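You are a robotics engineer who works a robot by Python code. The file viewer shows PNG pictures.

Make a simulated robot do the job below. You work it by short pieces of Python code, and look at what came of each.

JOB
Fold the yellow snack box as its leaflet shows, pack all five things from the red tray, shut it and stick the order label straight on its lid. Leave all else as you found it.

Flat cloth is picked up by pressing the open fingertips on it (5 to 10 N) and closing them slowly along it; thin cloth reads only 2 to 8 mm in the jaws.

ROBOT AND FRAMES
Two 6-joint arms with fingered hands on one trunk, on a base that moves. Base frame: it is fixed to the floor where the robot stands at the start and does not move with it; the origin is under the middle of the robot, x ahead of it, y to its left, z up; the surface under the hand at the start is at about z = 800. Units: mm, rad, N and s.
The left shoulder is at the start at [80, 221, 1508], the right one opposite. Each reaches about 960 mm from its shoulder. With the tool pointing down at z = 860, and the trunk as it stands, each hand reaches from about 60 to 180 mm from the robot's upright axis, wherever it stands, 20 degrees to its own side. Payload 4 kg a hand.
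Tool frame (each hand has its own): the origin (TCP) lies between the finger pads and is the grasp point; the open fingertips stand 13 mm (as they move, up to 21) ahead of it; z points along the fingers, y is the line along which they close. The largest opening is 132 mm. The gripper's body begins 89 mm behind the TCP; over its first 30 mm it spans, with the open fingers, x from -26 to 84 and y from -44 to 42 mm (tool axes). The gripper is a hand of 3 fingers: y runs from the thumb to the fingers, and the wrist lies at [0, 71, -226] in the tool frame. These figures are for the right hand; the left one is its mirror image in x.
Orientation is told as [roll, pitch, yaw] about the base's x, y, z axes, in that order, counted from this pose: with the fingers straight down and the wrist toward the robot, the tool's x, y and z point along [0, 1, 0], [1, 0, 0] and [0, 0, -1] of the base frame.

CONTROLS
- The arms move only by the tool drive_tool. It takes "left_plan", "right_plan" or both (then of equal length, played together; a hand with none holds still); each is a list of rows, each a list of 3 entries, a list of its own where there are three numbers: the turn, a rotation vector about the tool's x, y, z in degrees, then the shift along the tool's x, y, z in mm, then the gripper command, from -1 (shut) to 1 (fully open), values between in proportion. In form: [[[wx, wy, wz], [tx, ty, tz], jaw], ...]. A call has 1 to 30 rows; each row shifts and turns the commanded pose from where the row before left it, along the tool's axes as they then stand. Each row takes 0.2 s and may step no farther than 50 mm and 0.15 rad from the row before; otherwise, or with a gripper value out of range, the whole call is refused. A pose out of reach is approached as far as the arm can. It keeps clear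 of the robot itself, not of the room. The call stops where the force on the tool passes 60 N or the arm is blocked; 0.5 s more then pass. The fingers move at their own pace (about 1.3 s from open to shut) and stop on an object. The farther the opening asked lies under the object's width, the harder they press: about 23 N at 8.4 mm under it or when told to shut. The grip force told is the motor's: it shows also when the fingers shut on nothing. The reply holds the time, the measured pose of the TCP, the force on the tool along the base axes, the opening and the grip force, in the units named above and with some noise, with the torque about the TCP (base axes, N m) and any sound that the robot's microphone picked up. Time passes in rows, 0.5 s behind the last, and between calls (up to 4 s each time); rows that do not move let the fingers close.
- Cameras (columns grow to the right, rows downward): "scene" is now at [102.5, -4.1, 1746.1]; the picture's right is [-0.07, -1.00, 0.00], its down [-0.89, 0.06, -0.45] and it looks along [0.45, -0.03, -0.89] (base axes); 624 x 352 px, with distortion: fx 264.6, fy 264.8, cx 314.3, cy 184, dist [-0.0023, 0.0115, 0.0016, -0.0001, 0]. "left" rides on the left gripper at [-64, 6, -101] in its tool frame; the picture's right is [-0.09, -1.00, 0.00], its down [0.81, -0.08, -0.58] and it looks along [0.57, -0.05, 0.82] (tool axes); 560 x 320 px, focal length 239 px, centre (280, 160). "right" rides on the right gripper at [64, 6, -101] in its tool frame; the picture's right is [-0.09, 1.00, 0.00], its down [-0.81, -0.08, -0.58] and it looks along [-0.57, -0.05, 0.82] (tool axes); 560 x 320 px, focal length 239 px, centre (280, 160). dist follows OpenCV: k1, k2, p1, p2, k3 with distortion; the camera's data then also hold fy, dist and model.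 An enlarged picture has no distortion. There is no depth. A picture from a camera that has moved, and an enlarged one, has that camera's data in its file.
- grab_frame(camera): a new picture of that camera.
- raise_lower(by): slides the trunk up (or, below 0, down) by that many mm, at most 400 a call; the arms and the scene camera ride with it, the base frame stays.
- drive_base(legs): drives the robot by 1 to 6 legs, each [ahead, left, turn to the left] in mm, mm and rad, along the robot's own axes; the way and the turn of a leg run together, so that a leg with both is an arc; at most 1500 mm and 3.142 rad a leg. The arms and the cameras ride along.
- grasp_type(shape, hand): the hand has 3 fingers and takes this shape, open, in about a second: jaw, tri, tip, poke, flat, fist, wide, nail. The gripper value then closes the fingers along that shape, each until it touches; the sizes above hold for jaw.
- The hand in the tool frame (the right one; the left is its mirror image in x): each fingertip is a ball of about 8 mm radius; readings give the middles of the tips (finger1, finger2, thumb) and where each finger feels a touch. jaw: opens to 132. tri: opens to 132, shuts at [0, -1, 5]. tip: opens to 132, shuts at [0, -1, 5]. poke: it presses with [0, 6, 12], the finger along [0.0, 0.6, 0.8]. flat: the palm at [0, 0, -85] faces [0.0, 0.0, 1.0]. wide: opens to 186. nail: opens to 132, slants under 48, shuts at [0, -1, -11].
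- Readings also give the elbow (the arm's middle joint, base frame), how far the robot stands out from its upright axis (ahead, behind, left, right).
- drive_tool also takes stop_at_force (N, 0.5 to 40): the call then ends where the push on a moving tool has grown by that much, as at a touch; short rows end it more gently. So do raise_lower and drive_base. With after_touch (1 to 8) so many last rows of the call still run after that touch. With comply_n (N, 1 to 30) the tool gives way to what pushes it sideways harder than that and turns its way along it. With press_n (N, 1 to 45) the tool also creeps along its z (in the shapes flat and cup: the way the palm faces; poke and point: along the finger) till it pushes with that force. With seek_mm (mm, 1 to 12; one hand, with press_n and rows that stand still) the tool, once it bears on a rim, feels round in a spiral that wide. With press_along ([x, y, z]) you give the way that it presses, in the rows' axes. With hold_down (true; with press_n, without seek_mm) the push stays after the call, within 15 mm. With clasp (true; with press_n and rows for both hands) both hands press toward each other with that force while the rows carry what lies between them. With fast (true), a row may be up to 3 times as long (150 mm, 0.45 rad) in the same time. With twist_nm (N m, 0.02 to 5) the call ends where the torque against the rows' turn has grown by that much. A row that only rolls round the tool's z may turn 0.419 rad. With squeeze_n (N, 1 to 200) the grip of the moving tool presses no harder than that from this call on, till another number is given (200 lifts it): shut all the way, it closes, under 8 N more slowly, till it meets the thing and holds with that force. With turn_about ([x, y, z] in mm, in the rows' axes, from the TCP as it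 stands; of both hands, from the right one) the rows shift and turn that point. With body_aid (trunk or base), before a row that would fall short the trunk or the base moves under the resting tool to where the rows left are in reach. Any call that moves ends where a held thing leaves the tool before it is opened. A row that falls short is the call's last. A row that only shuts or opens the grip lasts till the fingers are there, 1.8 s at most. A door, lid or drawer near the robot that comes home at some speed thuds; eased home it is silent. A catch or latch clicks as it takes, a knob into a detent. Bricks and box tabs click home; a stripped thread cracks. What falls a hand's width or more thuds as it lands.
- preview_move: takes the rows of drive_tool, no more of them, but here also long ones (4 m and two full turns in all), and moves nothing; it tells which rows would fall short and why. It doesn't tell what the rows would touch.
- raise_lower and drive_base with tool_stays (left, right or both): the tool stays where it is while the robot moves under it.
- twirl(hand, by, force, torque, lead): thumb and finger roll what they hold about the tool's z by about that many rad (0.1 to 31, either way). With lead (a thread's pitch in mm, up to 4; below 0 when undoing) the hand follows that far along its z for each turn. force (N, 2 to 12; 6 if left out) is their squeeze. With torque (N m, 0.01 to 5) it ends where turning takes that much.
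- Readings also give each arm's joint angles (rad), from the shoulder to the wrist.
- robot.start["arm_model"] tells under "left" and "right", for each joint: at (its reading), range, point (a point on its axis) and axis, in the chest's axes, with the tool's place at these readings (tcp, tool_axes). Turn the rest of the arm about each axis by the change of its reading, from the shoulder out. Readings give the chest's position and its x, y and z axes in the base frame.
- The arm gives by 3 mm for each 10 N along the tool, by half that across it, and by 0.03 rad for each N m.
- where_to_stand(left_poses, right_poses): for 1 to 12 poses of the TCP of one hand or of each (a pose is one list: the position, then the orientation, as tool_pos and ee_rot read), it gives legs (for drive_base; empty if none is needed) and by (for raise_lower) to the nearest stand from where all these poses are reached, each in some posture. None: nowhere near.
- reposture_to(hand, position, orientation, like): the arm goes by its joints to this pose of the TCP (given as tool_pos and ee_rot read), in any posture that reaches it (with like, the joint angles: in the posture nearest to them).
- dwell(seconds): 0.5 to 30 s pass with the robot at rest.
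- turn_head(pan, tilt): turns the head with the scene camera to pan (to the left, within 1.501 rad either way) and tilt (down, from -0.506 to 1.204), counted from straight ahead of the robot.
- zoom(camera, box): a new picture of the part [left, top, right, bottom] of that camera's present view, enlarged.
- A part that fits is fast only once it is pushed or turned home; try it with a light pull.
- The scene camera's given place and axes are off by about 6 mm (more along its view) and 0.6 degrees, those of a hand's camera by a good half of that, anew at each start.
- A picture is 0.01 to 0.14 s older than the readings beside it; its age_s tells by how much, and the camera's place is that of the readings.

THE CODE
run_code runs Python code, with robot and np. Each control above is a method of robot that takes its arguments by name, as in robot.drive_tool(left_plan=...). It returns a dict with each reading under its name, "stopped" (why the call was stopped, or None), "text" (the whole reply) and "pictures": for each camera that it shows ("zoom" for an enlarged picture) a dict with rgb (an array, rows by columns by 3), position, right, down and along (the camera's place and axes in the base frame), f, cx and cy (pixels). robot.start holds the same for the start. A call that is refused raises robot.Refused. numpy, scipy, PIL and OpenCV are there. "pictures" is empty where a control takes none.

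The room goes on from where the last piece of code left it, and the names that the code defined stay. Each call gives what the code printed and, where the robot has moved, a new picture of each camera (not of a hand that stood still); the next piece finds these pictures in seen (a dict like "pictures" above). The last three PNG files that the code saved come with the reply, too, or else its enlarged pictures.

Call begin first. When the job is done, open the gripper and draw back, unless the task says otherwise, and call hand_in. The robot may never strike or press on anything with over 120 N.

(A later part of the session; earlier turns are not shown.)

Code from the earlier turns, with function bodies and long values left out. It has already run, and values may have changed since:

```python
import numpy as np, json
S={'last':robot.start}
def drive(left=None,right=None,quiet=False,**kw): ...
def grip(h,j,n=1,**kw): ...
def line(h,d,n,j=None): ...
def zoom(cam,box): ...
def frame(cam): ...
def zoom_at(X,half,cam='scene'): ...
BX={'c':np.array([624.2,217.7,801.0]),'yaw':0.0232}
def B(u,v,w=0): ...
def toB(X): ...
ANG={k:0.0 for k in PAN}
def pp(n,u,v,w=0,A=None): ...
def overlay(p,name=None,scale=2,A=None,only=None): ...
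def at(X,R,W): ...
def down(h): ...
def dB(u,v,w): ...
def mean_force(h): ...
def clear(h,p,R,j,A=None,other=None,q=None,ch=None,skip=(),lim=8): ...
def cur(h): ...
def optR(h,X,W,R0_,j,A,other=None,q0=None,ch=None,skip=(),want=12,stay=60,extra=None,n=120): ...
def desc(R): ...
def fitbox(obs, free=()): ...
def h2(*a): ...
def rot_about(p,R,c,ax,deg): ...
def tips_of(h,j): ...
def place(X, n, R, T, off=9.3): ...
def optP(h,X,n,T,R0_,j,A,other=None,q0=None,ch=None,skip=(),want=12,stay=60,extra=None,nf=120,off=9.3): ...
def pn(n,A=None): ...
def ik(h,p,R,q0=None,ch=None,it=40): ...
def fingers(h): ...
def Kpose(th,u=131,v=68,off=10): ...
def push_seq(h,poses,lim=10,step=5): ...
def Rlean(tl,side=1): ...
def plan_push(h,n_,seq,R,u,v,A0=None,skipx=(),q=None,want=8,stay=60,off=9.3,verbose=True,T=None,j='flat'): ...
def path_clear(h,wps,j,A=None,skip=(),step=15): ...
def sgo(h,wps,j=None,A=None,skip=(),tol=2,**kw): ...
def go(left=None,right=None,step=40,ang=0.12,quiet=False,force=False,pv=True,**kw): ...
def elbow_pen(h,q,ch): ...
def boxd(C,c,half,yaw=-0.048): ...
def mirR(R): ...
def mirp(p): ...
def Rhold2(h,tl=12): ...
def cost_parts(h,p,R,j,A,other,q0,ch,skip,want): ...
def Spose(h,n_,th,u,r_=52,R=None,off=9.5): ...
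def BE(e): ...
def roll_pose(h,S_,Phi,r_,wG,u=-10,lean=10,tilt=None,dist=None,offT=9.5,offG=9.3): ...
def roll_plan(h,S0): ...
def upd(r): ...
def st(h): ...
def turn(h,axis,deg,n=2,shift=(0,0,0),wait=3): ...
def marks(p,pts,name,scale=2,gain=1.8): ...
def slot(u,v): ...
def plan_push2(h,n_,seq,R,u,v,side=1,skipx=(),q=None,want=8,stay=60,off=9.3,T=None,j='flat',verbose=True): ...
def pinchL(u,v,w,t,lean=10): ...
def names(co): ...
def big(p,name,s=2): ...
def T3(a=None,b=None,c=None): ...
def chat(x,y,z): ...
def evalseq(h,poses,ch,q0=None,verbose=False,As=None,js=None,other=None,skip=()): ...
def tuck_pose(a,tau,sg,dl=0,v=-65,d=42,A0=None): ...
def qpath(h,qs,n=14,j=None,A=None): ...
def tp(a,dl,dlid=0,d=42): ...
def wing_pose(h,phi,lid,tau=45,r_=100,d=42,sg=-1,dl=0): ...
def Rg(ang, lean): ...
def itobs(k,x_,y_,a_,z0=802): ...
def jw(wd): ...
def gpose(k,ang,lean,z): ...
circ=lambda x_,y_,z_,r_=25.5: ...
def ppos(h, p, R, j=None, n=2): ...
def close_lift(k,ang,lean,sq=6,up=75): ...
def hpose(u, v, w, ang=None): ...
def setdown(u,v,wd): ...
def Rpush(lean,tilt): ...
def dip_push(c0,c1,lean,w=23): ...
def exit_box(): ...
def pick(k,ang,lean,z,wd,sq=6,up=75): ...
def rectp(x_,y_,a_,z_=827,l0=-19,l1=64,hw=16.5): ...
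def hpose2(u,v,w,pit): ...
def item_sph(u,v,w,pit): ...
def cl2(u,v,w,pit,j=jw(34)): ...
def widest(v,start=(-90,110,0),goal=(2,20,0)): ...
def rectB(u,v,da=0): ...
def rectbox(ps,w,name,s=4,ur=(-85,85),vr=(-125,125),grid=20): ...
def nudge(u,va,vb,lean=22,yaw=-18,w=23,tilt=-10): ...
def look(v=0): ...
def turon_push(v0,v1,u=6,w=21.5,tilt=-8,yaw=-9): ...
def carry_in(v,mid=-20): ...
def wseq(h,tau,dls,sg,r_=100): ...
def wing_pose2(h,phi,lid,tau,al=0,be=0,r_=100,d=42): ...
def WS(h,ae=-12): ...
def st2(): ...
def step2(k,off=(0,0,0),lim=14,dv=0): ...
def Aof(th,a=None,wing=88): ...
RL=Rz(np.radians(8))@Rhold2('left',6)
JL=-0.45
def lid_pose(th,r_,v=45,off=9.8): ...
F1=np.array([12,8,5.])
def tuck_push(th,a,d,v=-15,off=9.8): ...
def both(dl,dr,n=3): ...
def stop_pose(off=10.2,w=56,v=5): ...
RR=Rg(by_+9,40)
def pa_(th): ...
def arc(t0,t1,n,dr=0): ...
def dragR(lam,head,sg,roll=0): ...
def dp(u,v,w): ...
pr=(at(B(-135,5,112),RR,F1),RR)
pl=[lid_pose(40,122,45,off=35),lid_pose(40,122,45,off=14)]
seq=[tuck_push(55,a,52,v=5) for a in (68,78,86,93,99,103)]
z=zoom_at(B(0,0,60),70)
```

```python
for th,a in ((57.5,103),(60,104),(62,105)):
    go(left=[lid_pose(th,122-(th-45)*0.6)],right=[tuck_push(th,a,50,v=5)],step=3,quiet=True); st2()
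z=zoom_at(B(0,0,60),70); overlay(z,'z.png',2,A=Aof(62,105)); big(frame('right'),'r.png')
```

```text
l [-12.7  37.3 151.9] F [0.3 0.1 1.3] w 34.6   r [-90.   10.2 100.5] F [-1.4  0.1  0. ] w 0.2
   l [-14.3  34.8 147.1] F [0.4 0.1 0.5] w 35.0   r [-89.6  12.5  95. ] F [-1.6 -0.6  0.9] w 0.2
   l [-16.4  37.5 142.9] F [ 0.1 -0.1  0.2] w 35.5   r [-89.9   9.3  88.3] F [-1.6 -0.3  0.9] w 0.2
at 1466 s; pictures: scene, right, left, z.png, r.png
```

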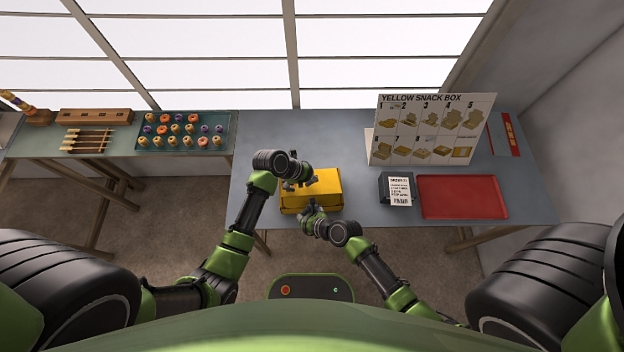

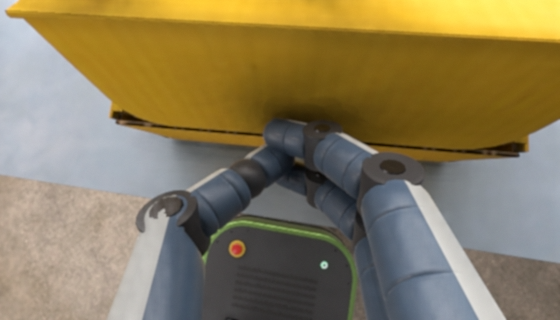

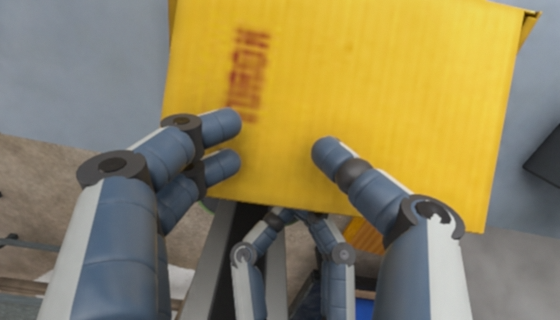

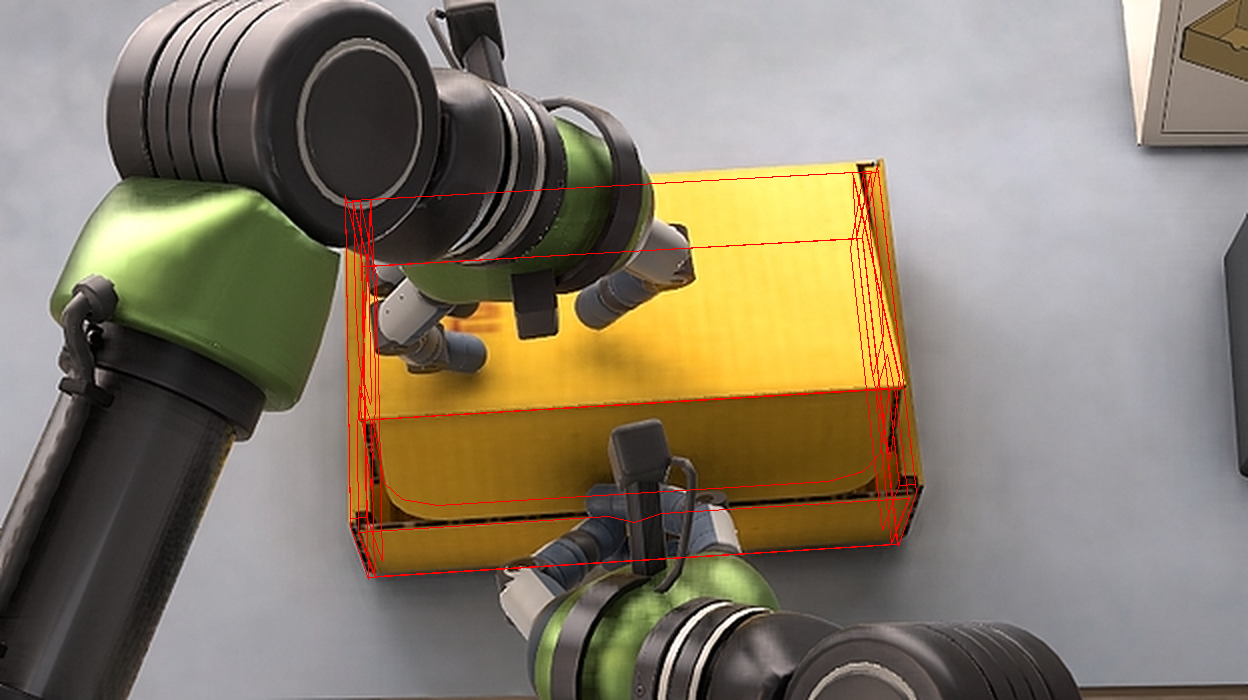

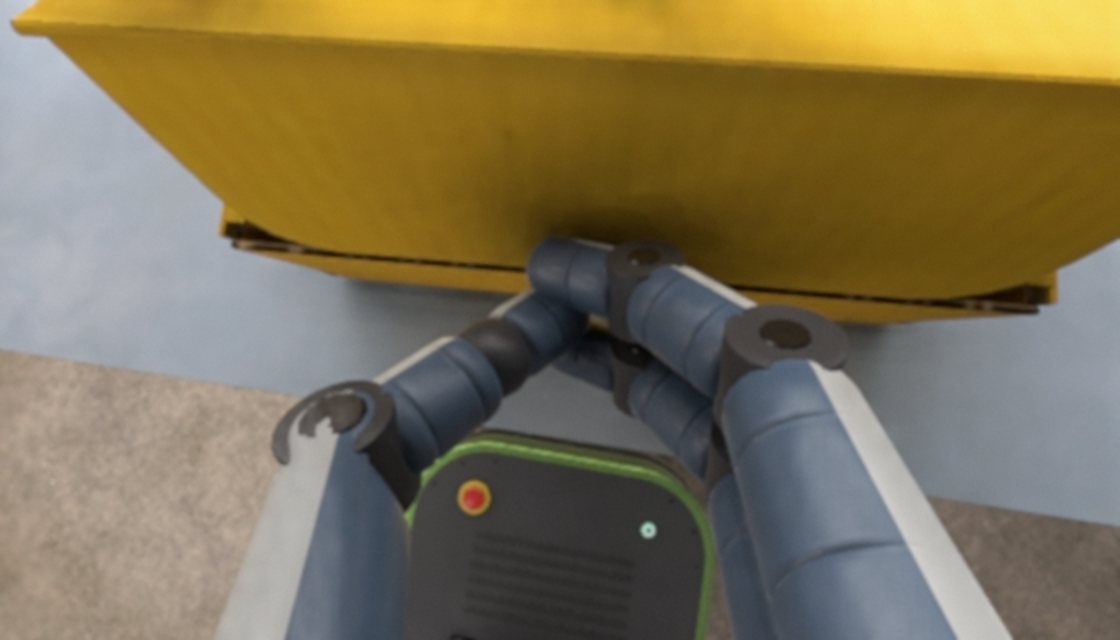

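```python
both((-2,-1.5),(3.5,0))
z=zoom_at(B(-40,0,70),50); big(z,'z.png',2); big(frame('right'),'r.png')
```

```text
l [-19.   37.9 141.9] F [1.3 0.5 1.5] w 35.0   r [-86.5  10.5  88. ] F [-2.3 -0.3 -0. ] w 0.2
at 1467 s; pictures: scene, right, z.png, r.png
```

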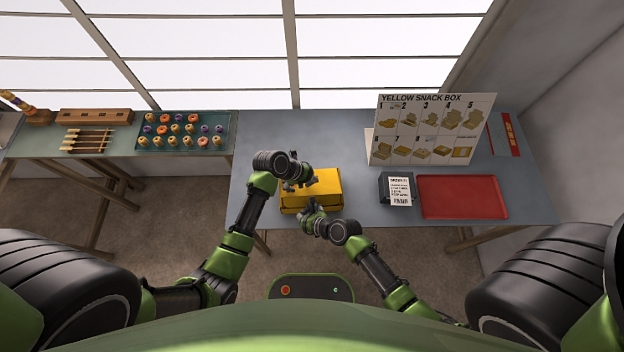

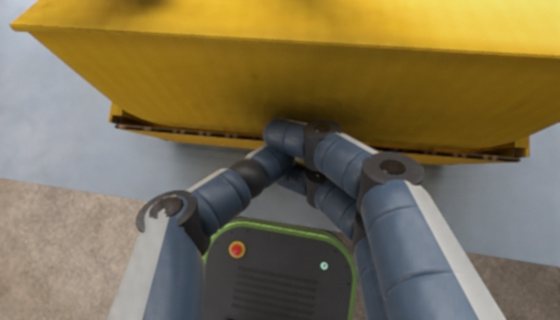

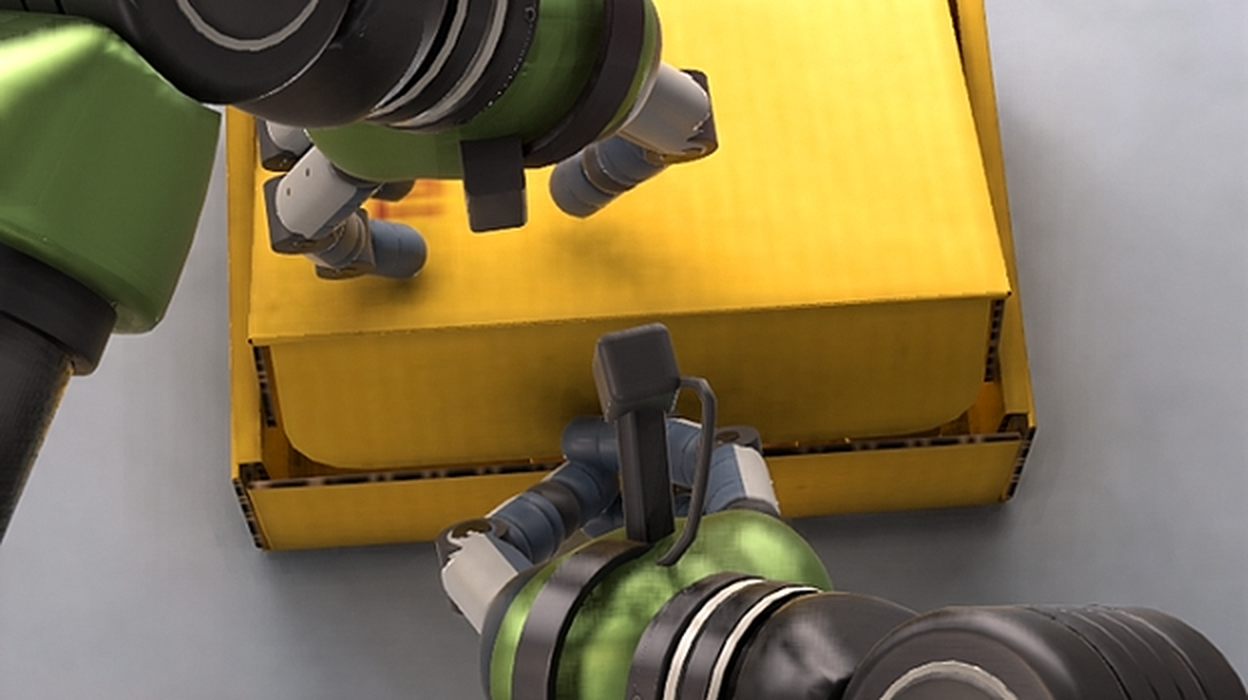

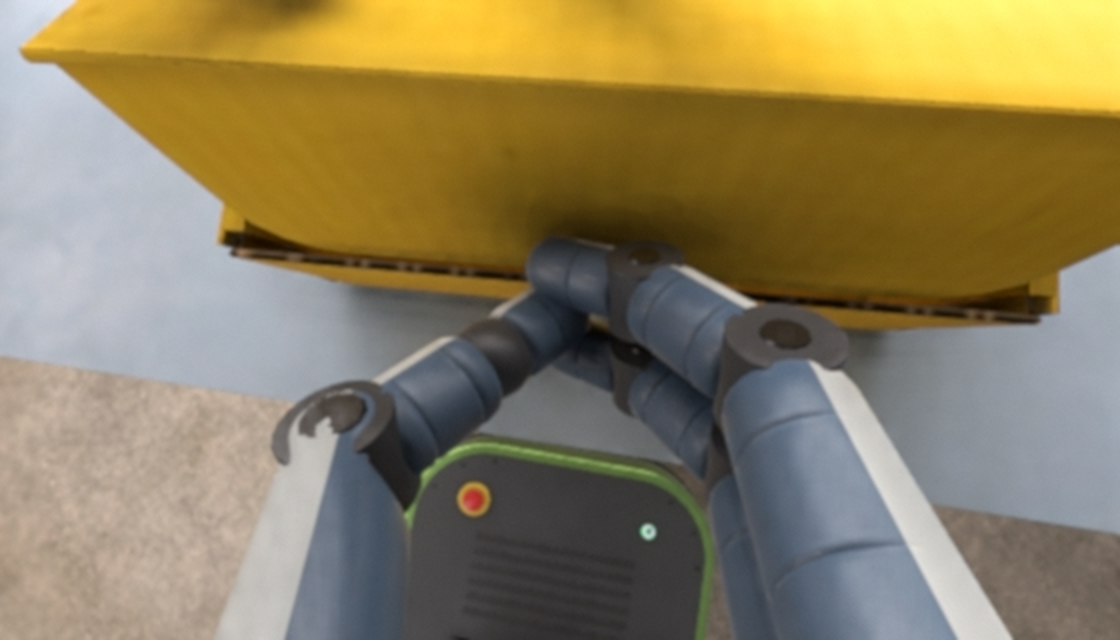

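```python
both((-1,-4),(1.5,0)); both((-1,-4),(-1,0))
z=zoom_at(B(-40,0,70),50); big(z,'z.png',2); big(frame('right'),'r.png')
```

```text
l [-20.9  36.7 137.7] F [1.5 0.4 1.8] w 35.5   r [-86.   10.8  88.1] F [-2.8 -0.6 -0.6] w 0.2
   l [-20.6  38.  133.7] F [ 0.  -0.3  2.6] w 35.3   r [-84.1  10.1  88.6] F [-1.3  0.4 -0.3] w 0.2
at 1470 s; pictures: scene, left, z.png, r.png
```

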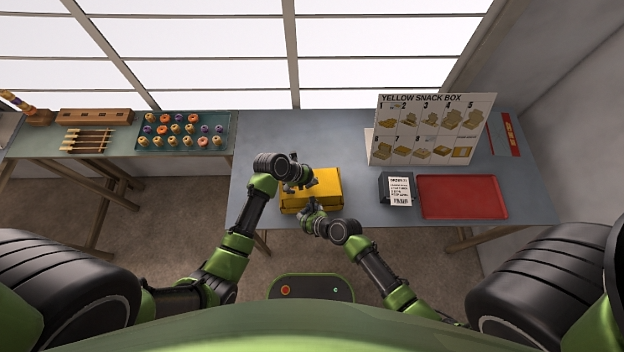

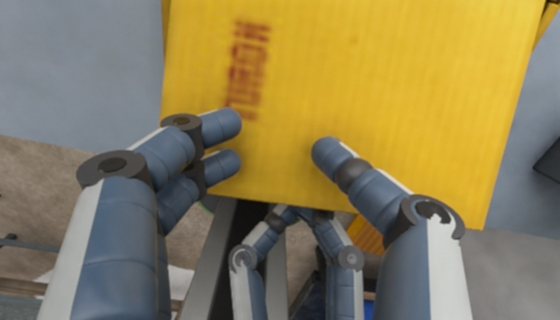

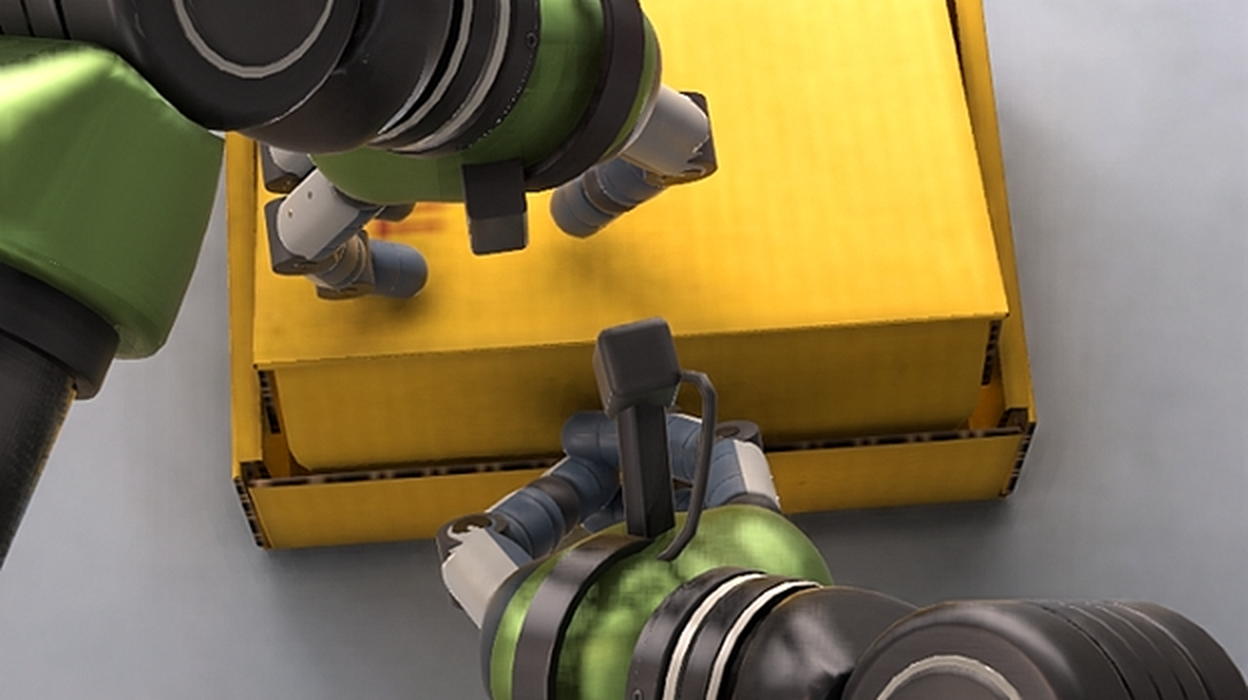

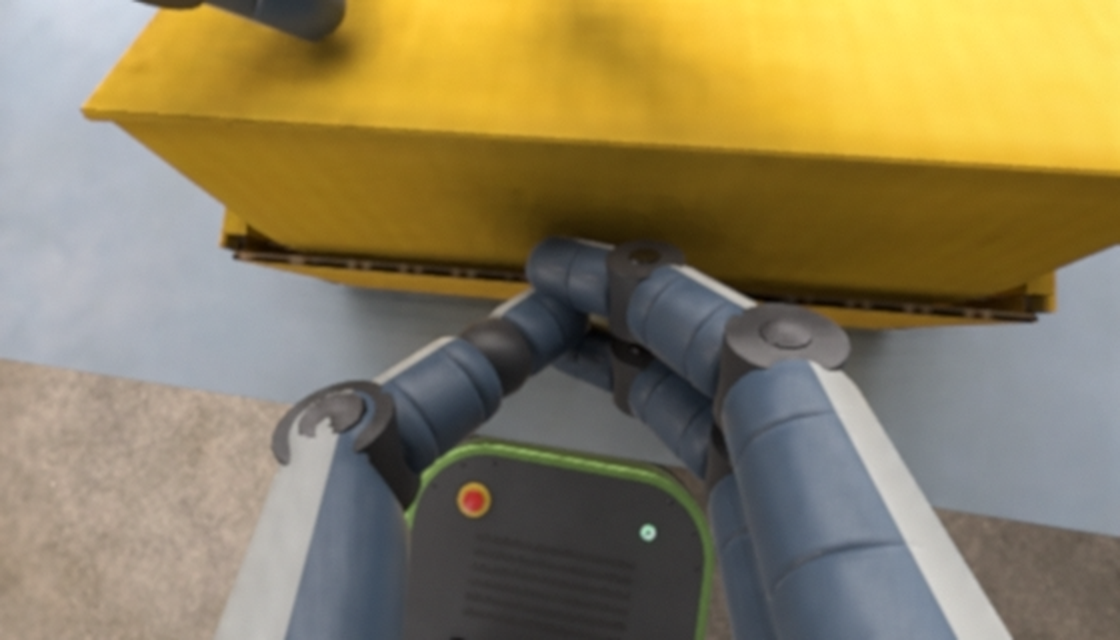

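```python
both((-1,-3),(-8,0))
drive(right=line('right',dB(-45,0,10),4),quiet=True); st2()
for k in range(6):
    drive(left=line('left',dB(-1.0,0,-5),2),quiet=True); upd(robot.dwell(seconds=0.5)); st('left')
    if np.linalg.norm(mean_force('left'))>7: break
z=zoom_at(B(-10,0,70),56); big(z,'z.png',2); big(frame('right'),'r.png')
```

```text
l [-21.5  38.  129.1] F [ 0.9 -0.1  1.5] w 35.0   r [-92.7   9.6  88.1] F [-0.2 -0.1  0. ] w 0.2
   l [-21.7  36.9 131.9] F [-0.  -0.1  0.4] w 35.2   r [-139.6   11.9   96.7] F [-0.2 -0.1  0.4] w 0.2
[-22.9  38.4 125. ] F [ 1.  -0.3  2.4] w 35.4 gf 0.0
[-25.4  37.4 121.9] F [ 0.7 -0.   2. ] w 35.6 gf 0.0
[-23.2  36.5 115.7] F [ 0.1 -0.8  1.4] w 35.6 gf 0.1
[-26.1  37.4 110.8] F [0.7 0.3 2. ] w 34.6 gf 0.0
[-27.3  36.7 105.6] F [-0.4  0.1  1.8] w 35.8 gf 0.0
[-28.2  36.9 100.6] F [0.2 0.1 1.7] w 34.9 gf 0.0
at 1483 s; pictures: scene, right, left, z.png, r.png
```

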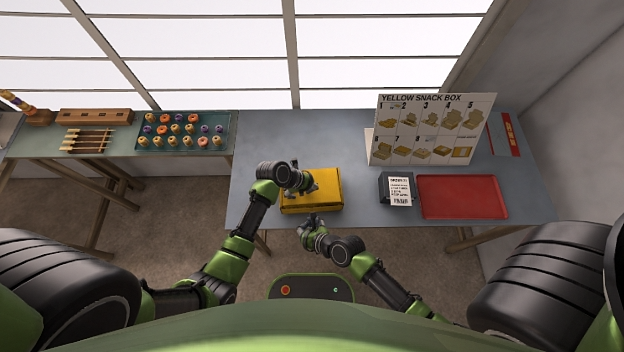

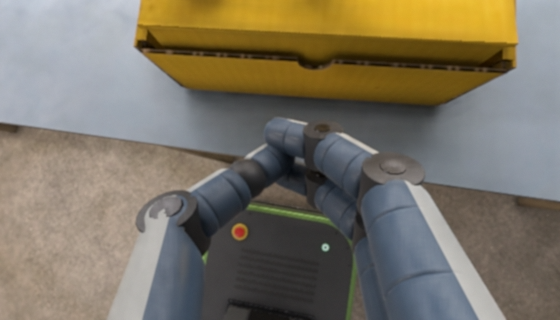

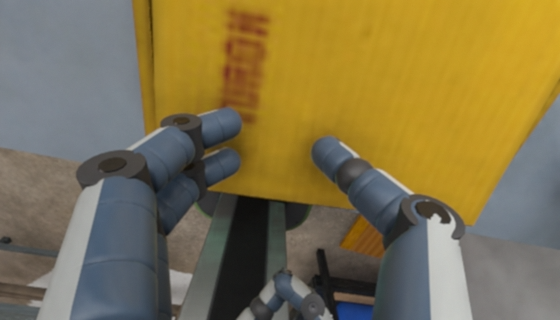

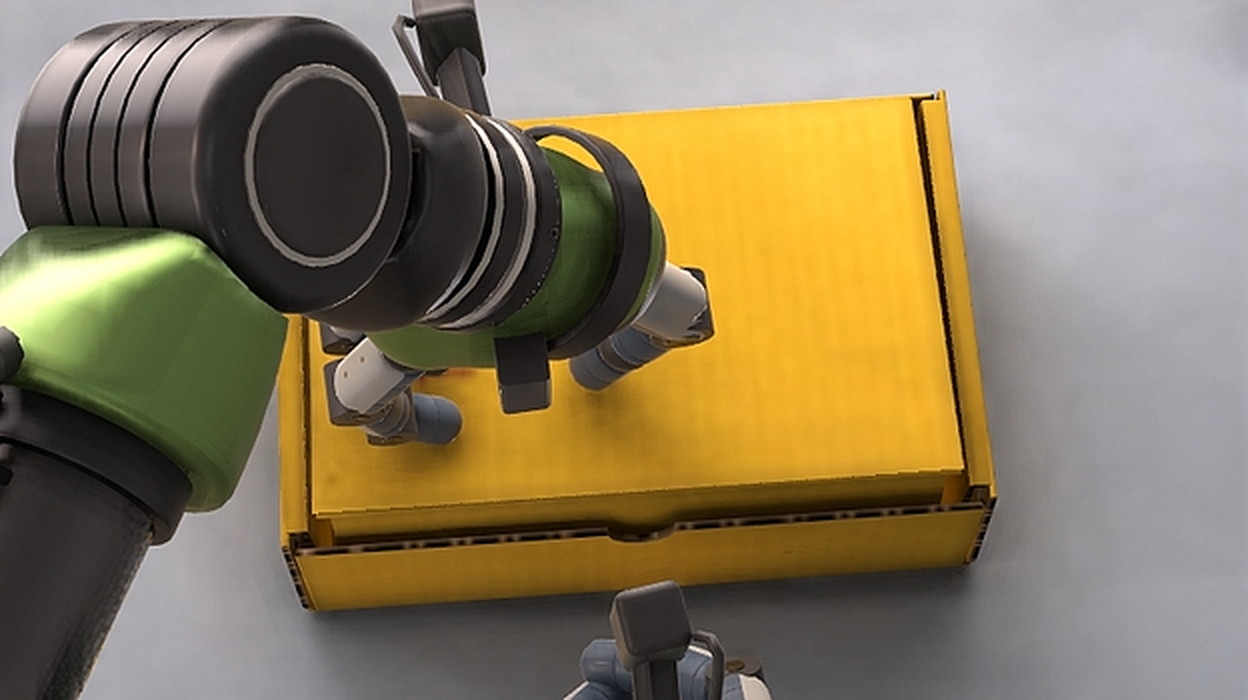

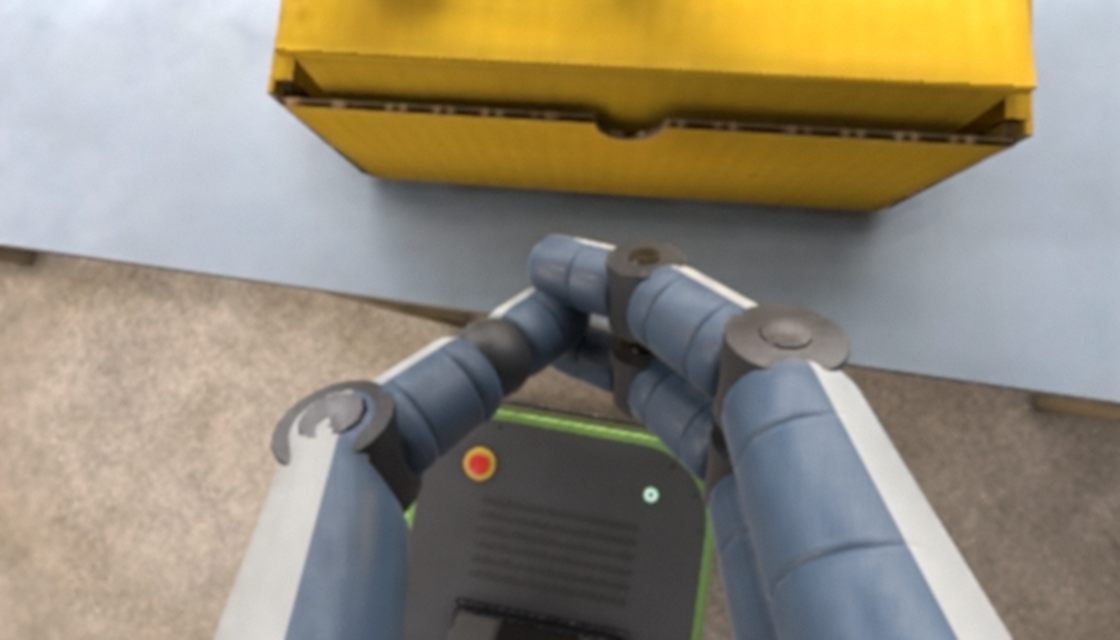

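```python
for k in range(8):
    r=drive(left=line('left',dB(0,0,-3),2),quiet=True); r2=upd(robot.dwell(seconds=0.5)); st('left')
    if 'sound' in r['text'].lower() or 'click' in r['text'].lower(): print(r['text'][-300:])
    if np.linalg.norm(mean_force('left'))>6: break
z=zoom_at(B(-10,0,70),56); big(z,'z.png',2); big(frame('right'),'r.png')
```

```text
[-28.9  36.3  98.2] F [0.  0.3 1.5] w 35.9 gf 0.1
[-28.5  36.8  96. ] F [ 0.1 -0.5  1.6] w 35.0 gf 0.2
[-29.3  36.1  92. ] F [ 0.  -0.   0.8] w 35.3 gf 0.0
[-28.5  37.1  87.9] F [-0.1 -0.   1.1] w 35.5 gf 0.0
[-28.   35.3  86.2] F [-0.  -0.4  1. ] w 35.4 gf 0.0
[-29.3  35.7  85.4] F [0.2 0.2 6.2] w 35.5 gf 0.1
at 1490 s; pictures: scene, left, z.png, r.png
```

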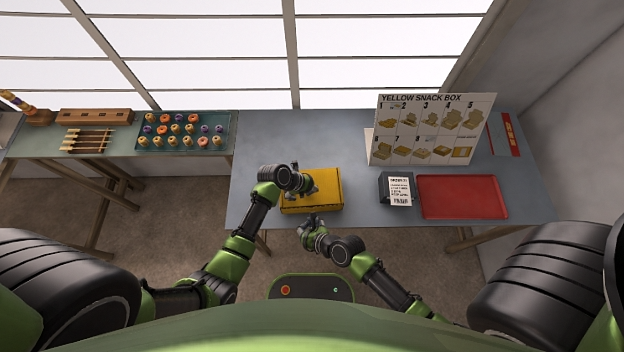

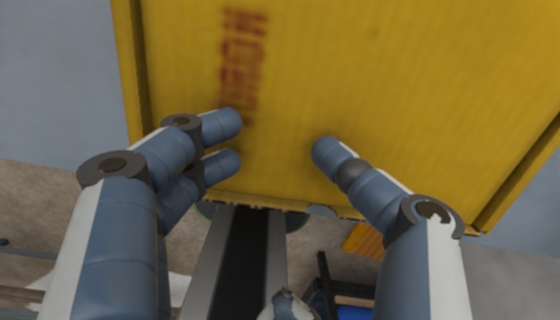

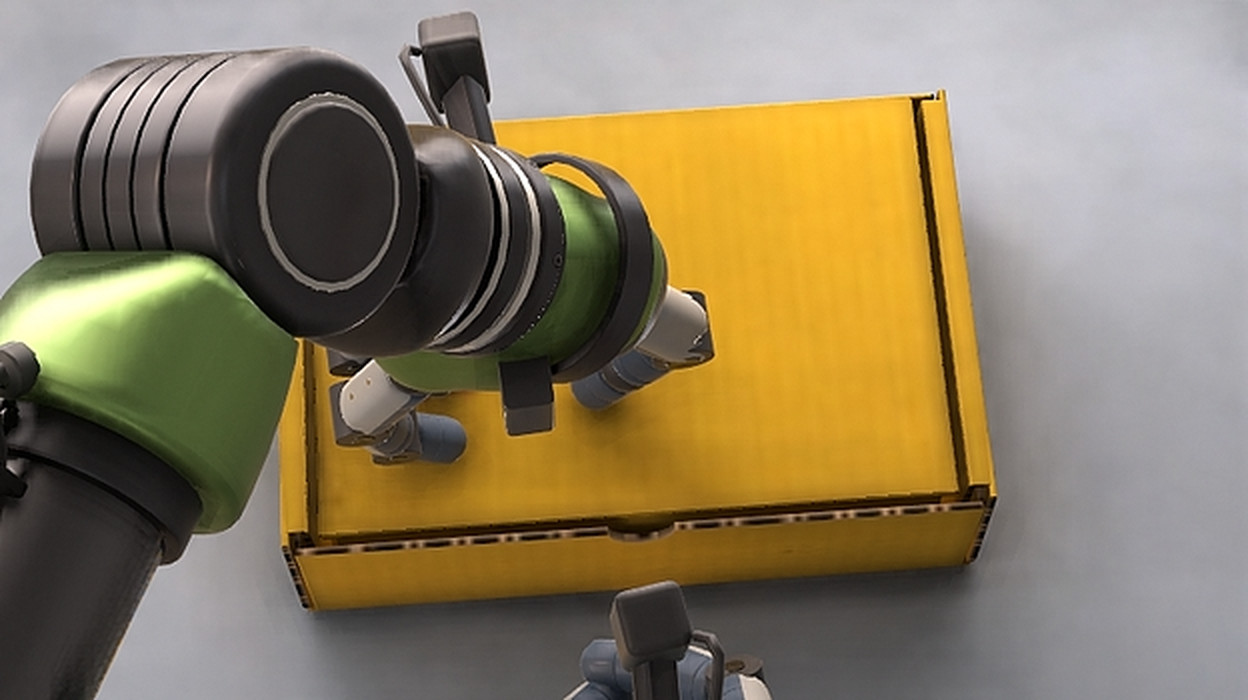

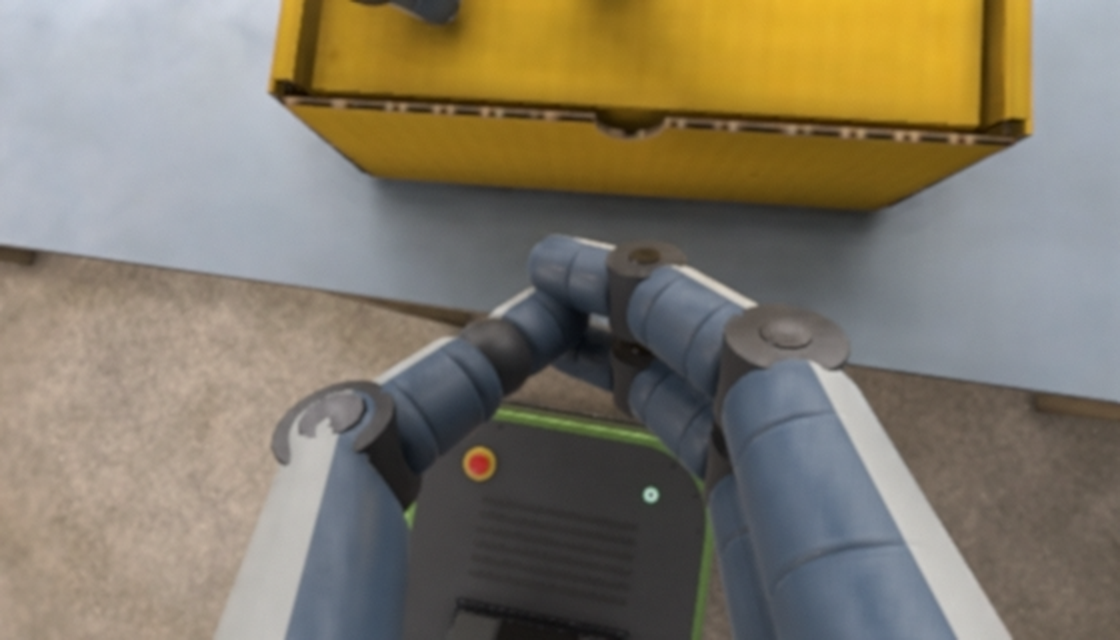

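```python
upd(robot.dwell(seconds=3)); st('left')
drive(left=line('left',dB(0,0,8),4),quiet=True); st('left')
drive(left=line('left',dB(0,0,50),4),quiet=True)
sgo('left',[(B(30,200,197),RL)],step=25,quiet=True)
upd(robot.dwell(seconds=3))
z=zoom_at(B(-10,0,70),56); big(z,'z.png',2); big(frame('right'),'r.png'); big(frame('left'),'l.png')
```

```text
[-29.2  37.9  84.4] F [-0.2  0.5  6.3] w 35.3 gf 0.1
[-28.4  36.5  90. ] F [-0.2 -0.2 -0.6] w 36.4 gf 0.0
Traceback (most recent call last):
  File "code237", line 4, in <module>
    sgo('left',[(B(30,200,197),RL)],step=25,quiet=True)
    ~~~^^^^^^^^^^^^^^^^^^^^^^^^^^^^^^^^^^^^^^^^^^^^^^^^
  File "code67", line 13, in sgo
    if w and min(v[0] for v in w.values())<tol: raise RuntimeError('not clear %s'%w)
                                                ^^^^^^^^^^^^^^^^^^^^^^^^^^^^^^^^^^^^
RuntimeError: not clear {'lid': (-9.3, 'f1'), 'tuck': (-8.7, 't1'), 'dL': (-9.1, 'f1')}
at 1495 s; pictures: scene, left
```

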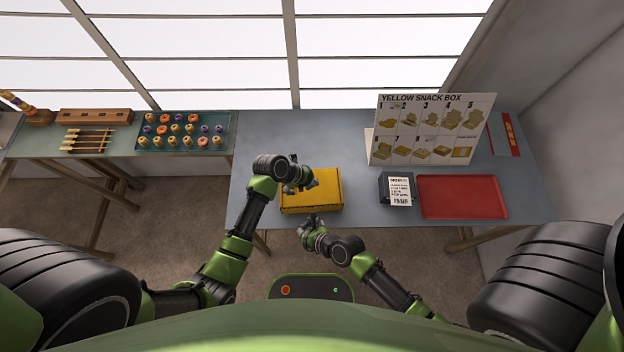

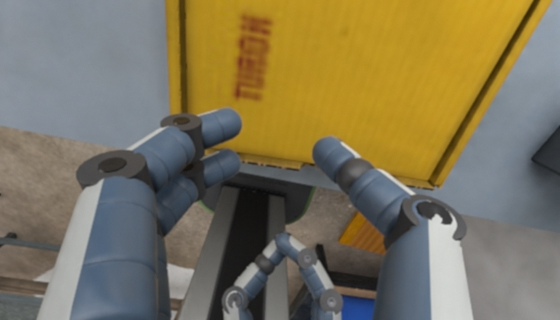

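```python
ANG['lid']=90.0; ANG['tuck']=90.0
sgo('left',[(B(30,200,197),RL)],step=25,quiet=True)
upd(robot.dwell(seconds=3))
z=zoom_at(B(-10,0,70),56); big(z,'z.png',2); big(frame('right'),'r.png'); big(frame('left'),'l.png')
```

```text
at 1500 s; pictures: scene, left, z.png, r.png, l.png
```

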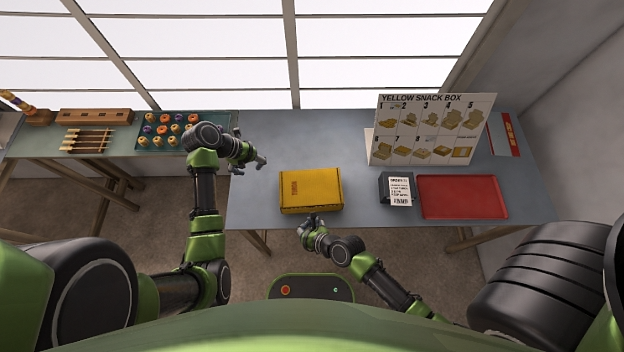

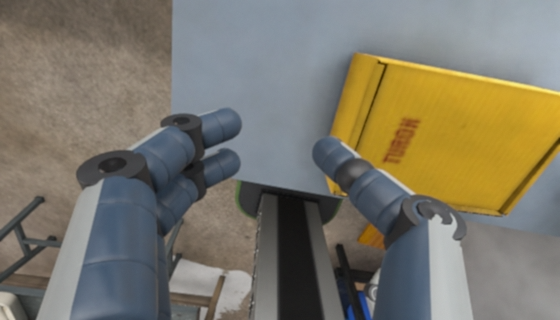

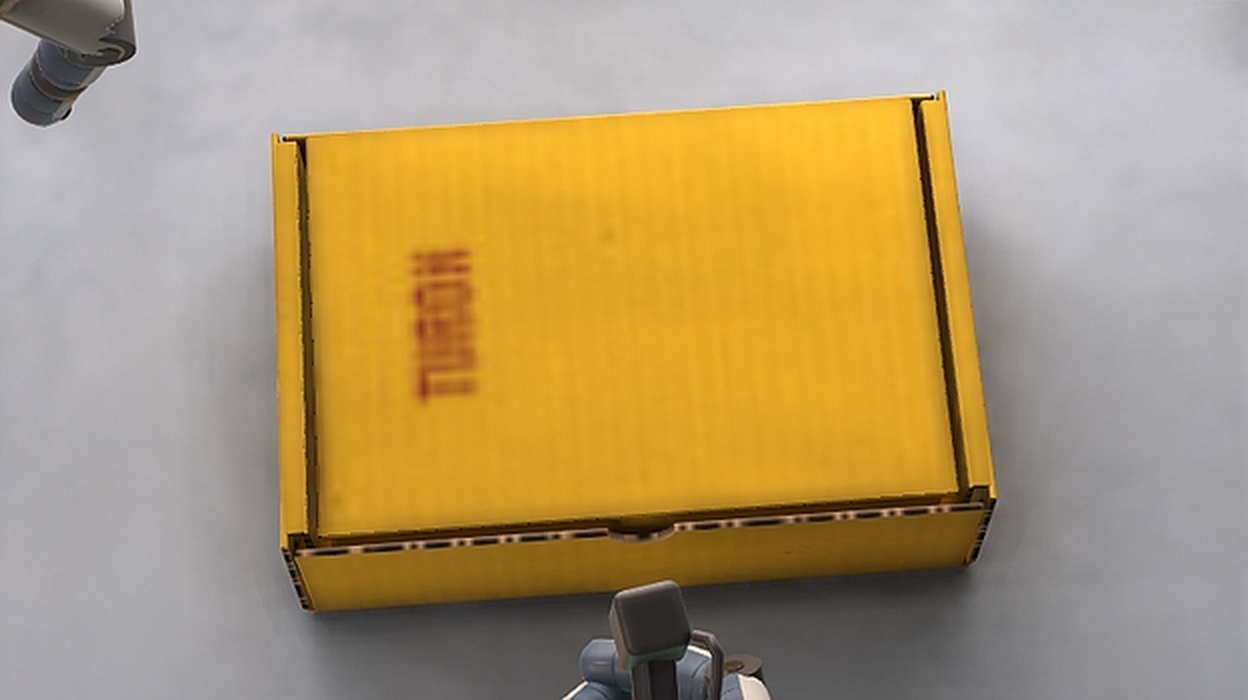

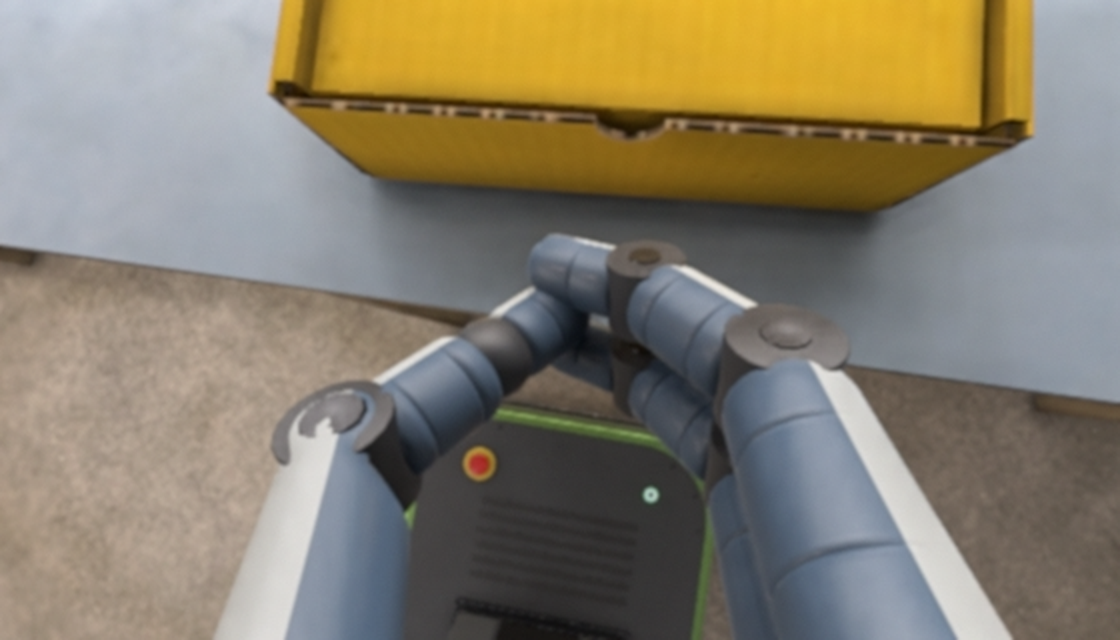

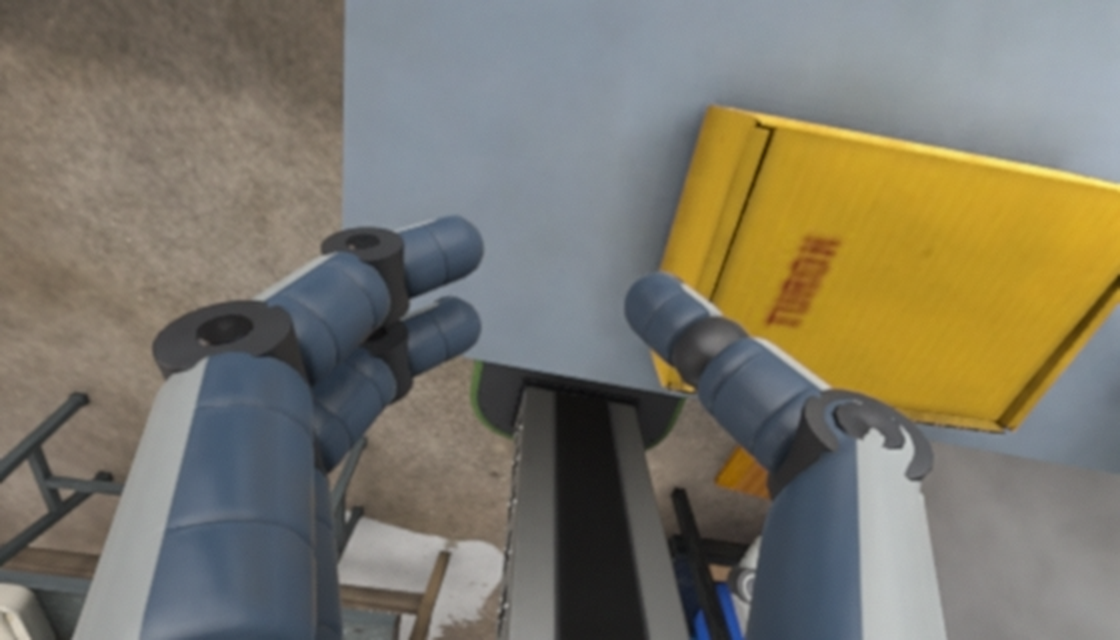

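```python
z1=zoom('scene',[370,162,448,206+4]); big(z1,'a.png',2)
z2=zoom('scene',[366,126,486,170]); big(z2,'b.png',2)
z3=zoom('scene',[425,132,485,168]); big(z3,'c.png',2)
print(S['last']['text'] if 'text' in S['last'] else S['last'].keys())
```

```text
time_s: 1500.5
left_tool_pos: [631.5, 372.7, 997.7]
left_ee_rot: [-0.105, 0.004, 1.66]
left_force: [0.3, 0.4, -0.2]
left_mean force: [-0.01, 0.04, -0.02]
left_wrist_torque: [-0.01, 0.0, 0.0]
left_width: 36.6
left_finger_force: 0.1
left_shape: jaw
left_fingertips: [[-11.6, 25.6, 6.1], [12.1, 25.8, 5.0], [-0.2, -28.4, 4.0]]
left_joint angles: [0.122, 0.021, 0.0, 1.81, 0.703, -1.669, 1.695]
left_elbow: [260.4, 420.7, 1169.7]
right_tool_pos: [461.7, 183.2, 897.7]
right_ee_rot: [0.7, 0.0, -1.401]
right_force: [0.1, -0.7, -0.3]
right_mean force: [-0.01, -0.01, 0.01]
right_wrist_torque: [0.04, 0.02, -0.03]
right_width: 0.2
right_finger_force: 22.9
right_shape: jaw
right_fingertips: [[11.8, 0.0, 3.1], [-12.3, -0.1, 2.5], [0.0, -3.7, 1.3]]
right_joint angles: [-0.719, -0.483, 0.0, 1.796, 0.73, -0.532, 1.3]
right_elbow: [76.8, -107.6, 1194.3]
trunk travel left (down, up): [-797.0, 43.0]
robot x, y, heading: [120.5, 201.4, -0.063]
stands out: [574.0, 290.0, 325.0, 390.0]
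chest position: [122.6, 203.1, 1543.4]
chest axes: [[0.998, -0.0638, -0.0011], [0.0638, 0.998, -0.0001], [0.0011, 0.0, 1.0]]
head pan, tilt: [0.0, 1.15]
at 1500 s; pictures: a.png, b.png, c.png
```

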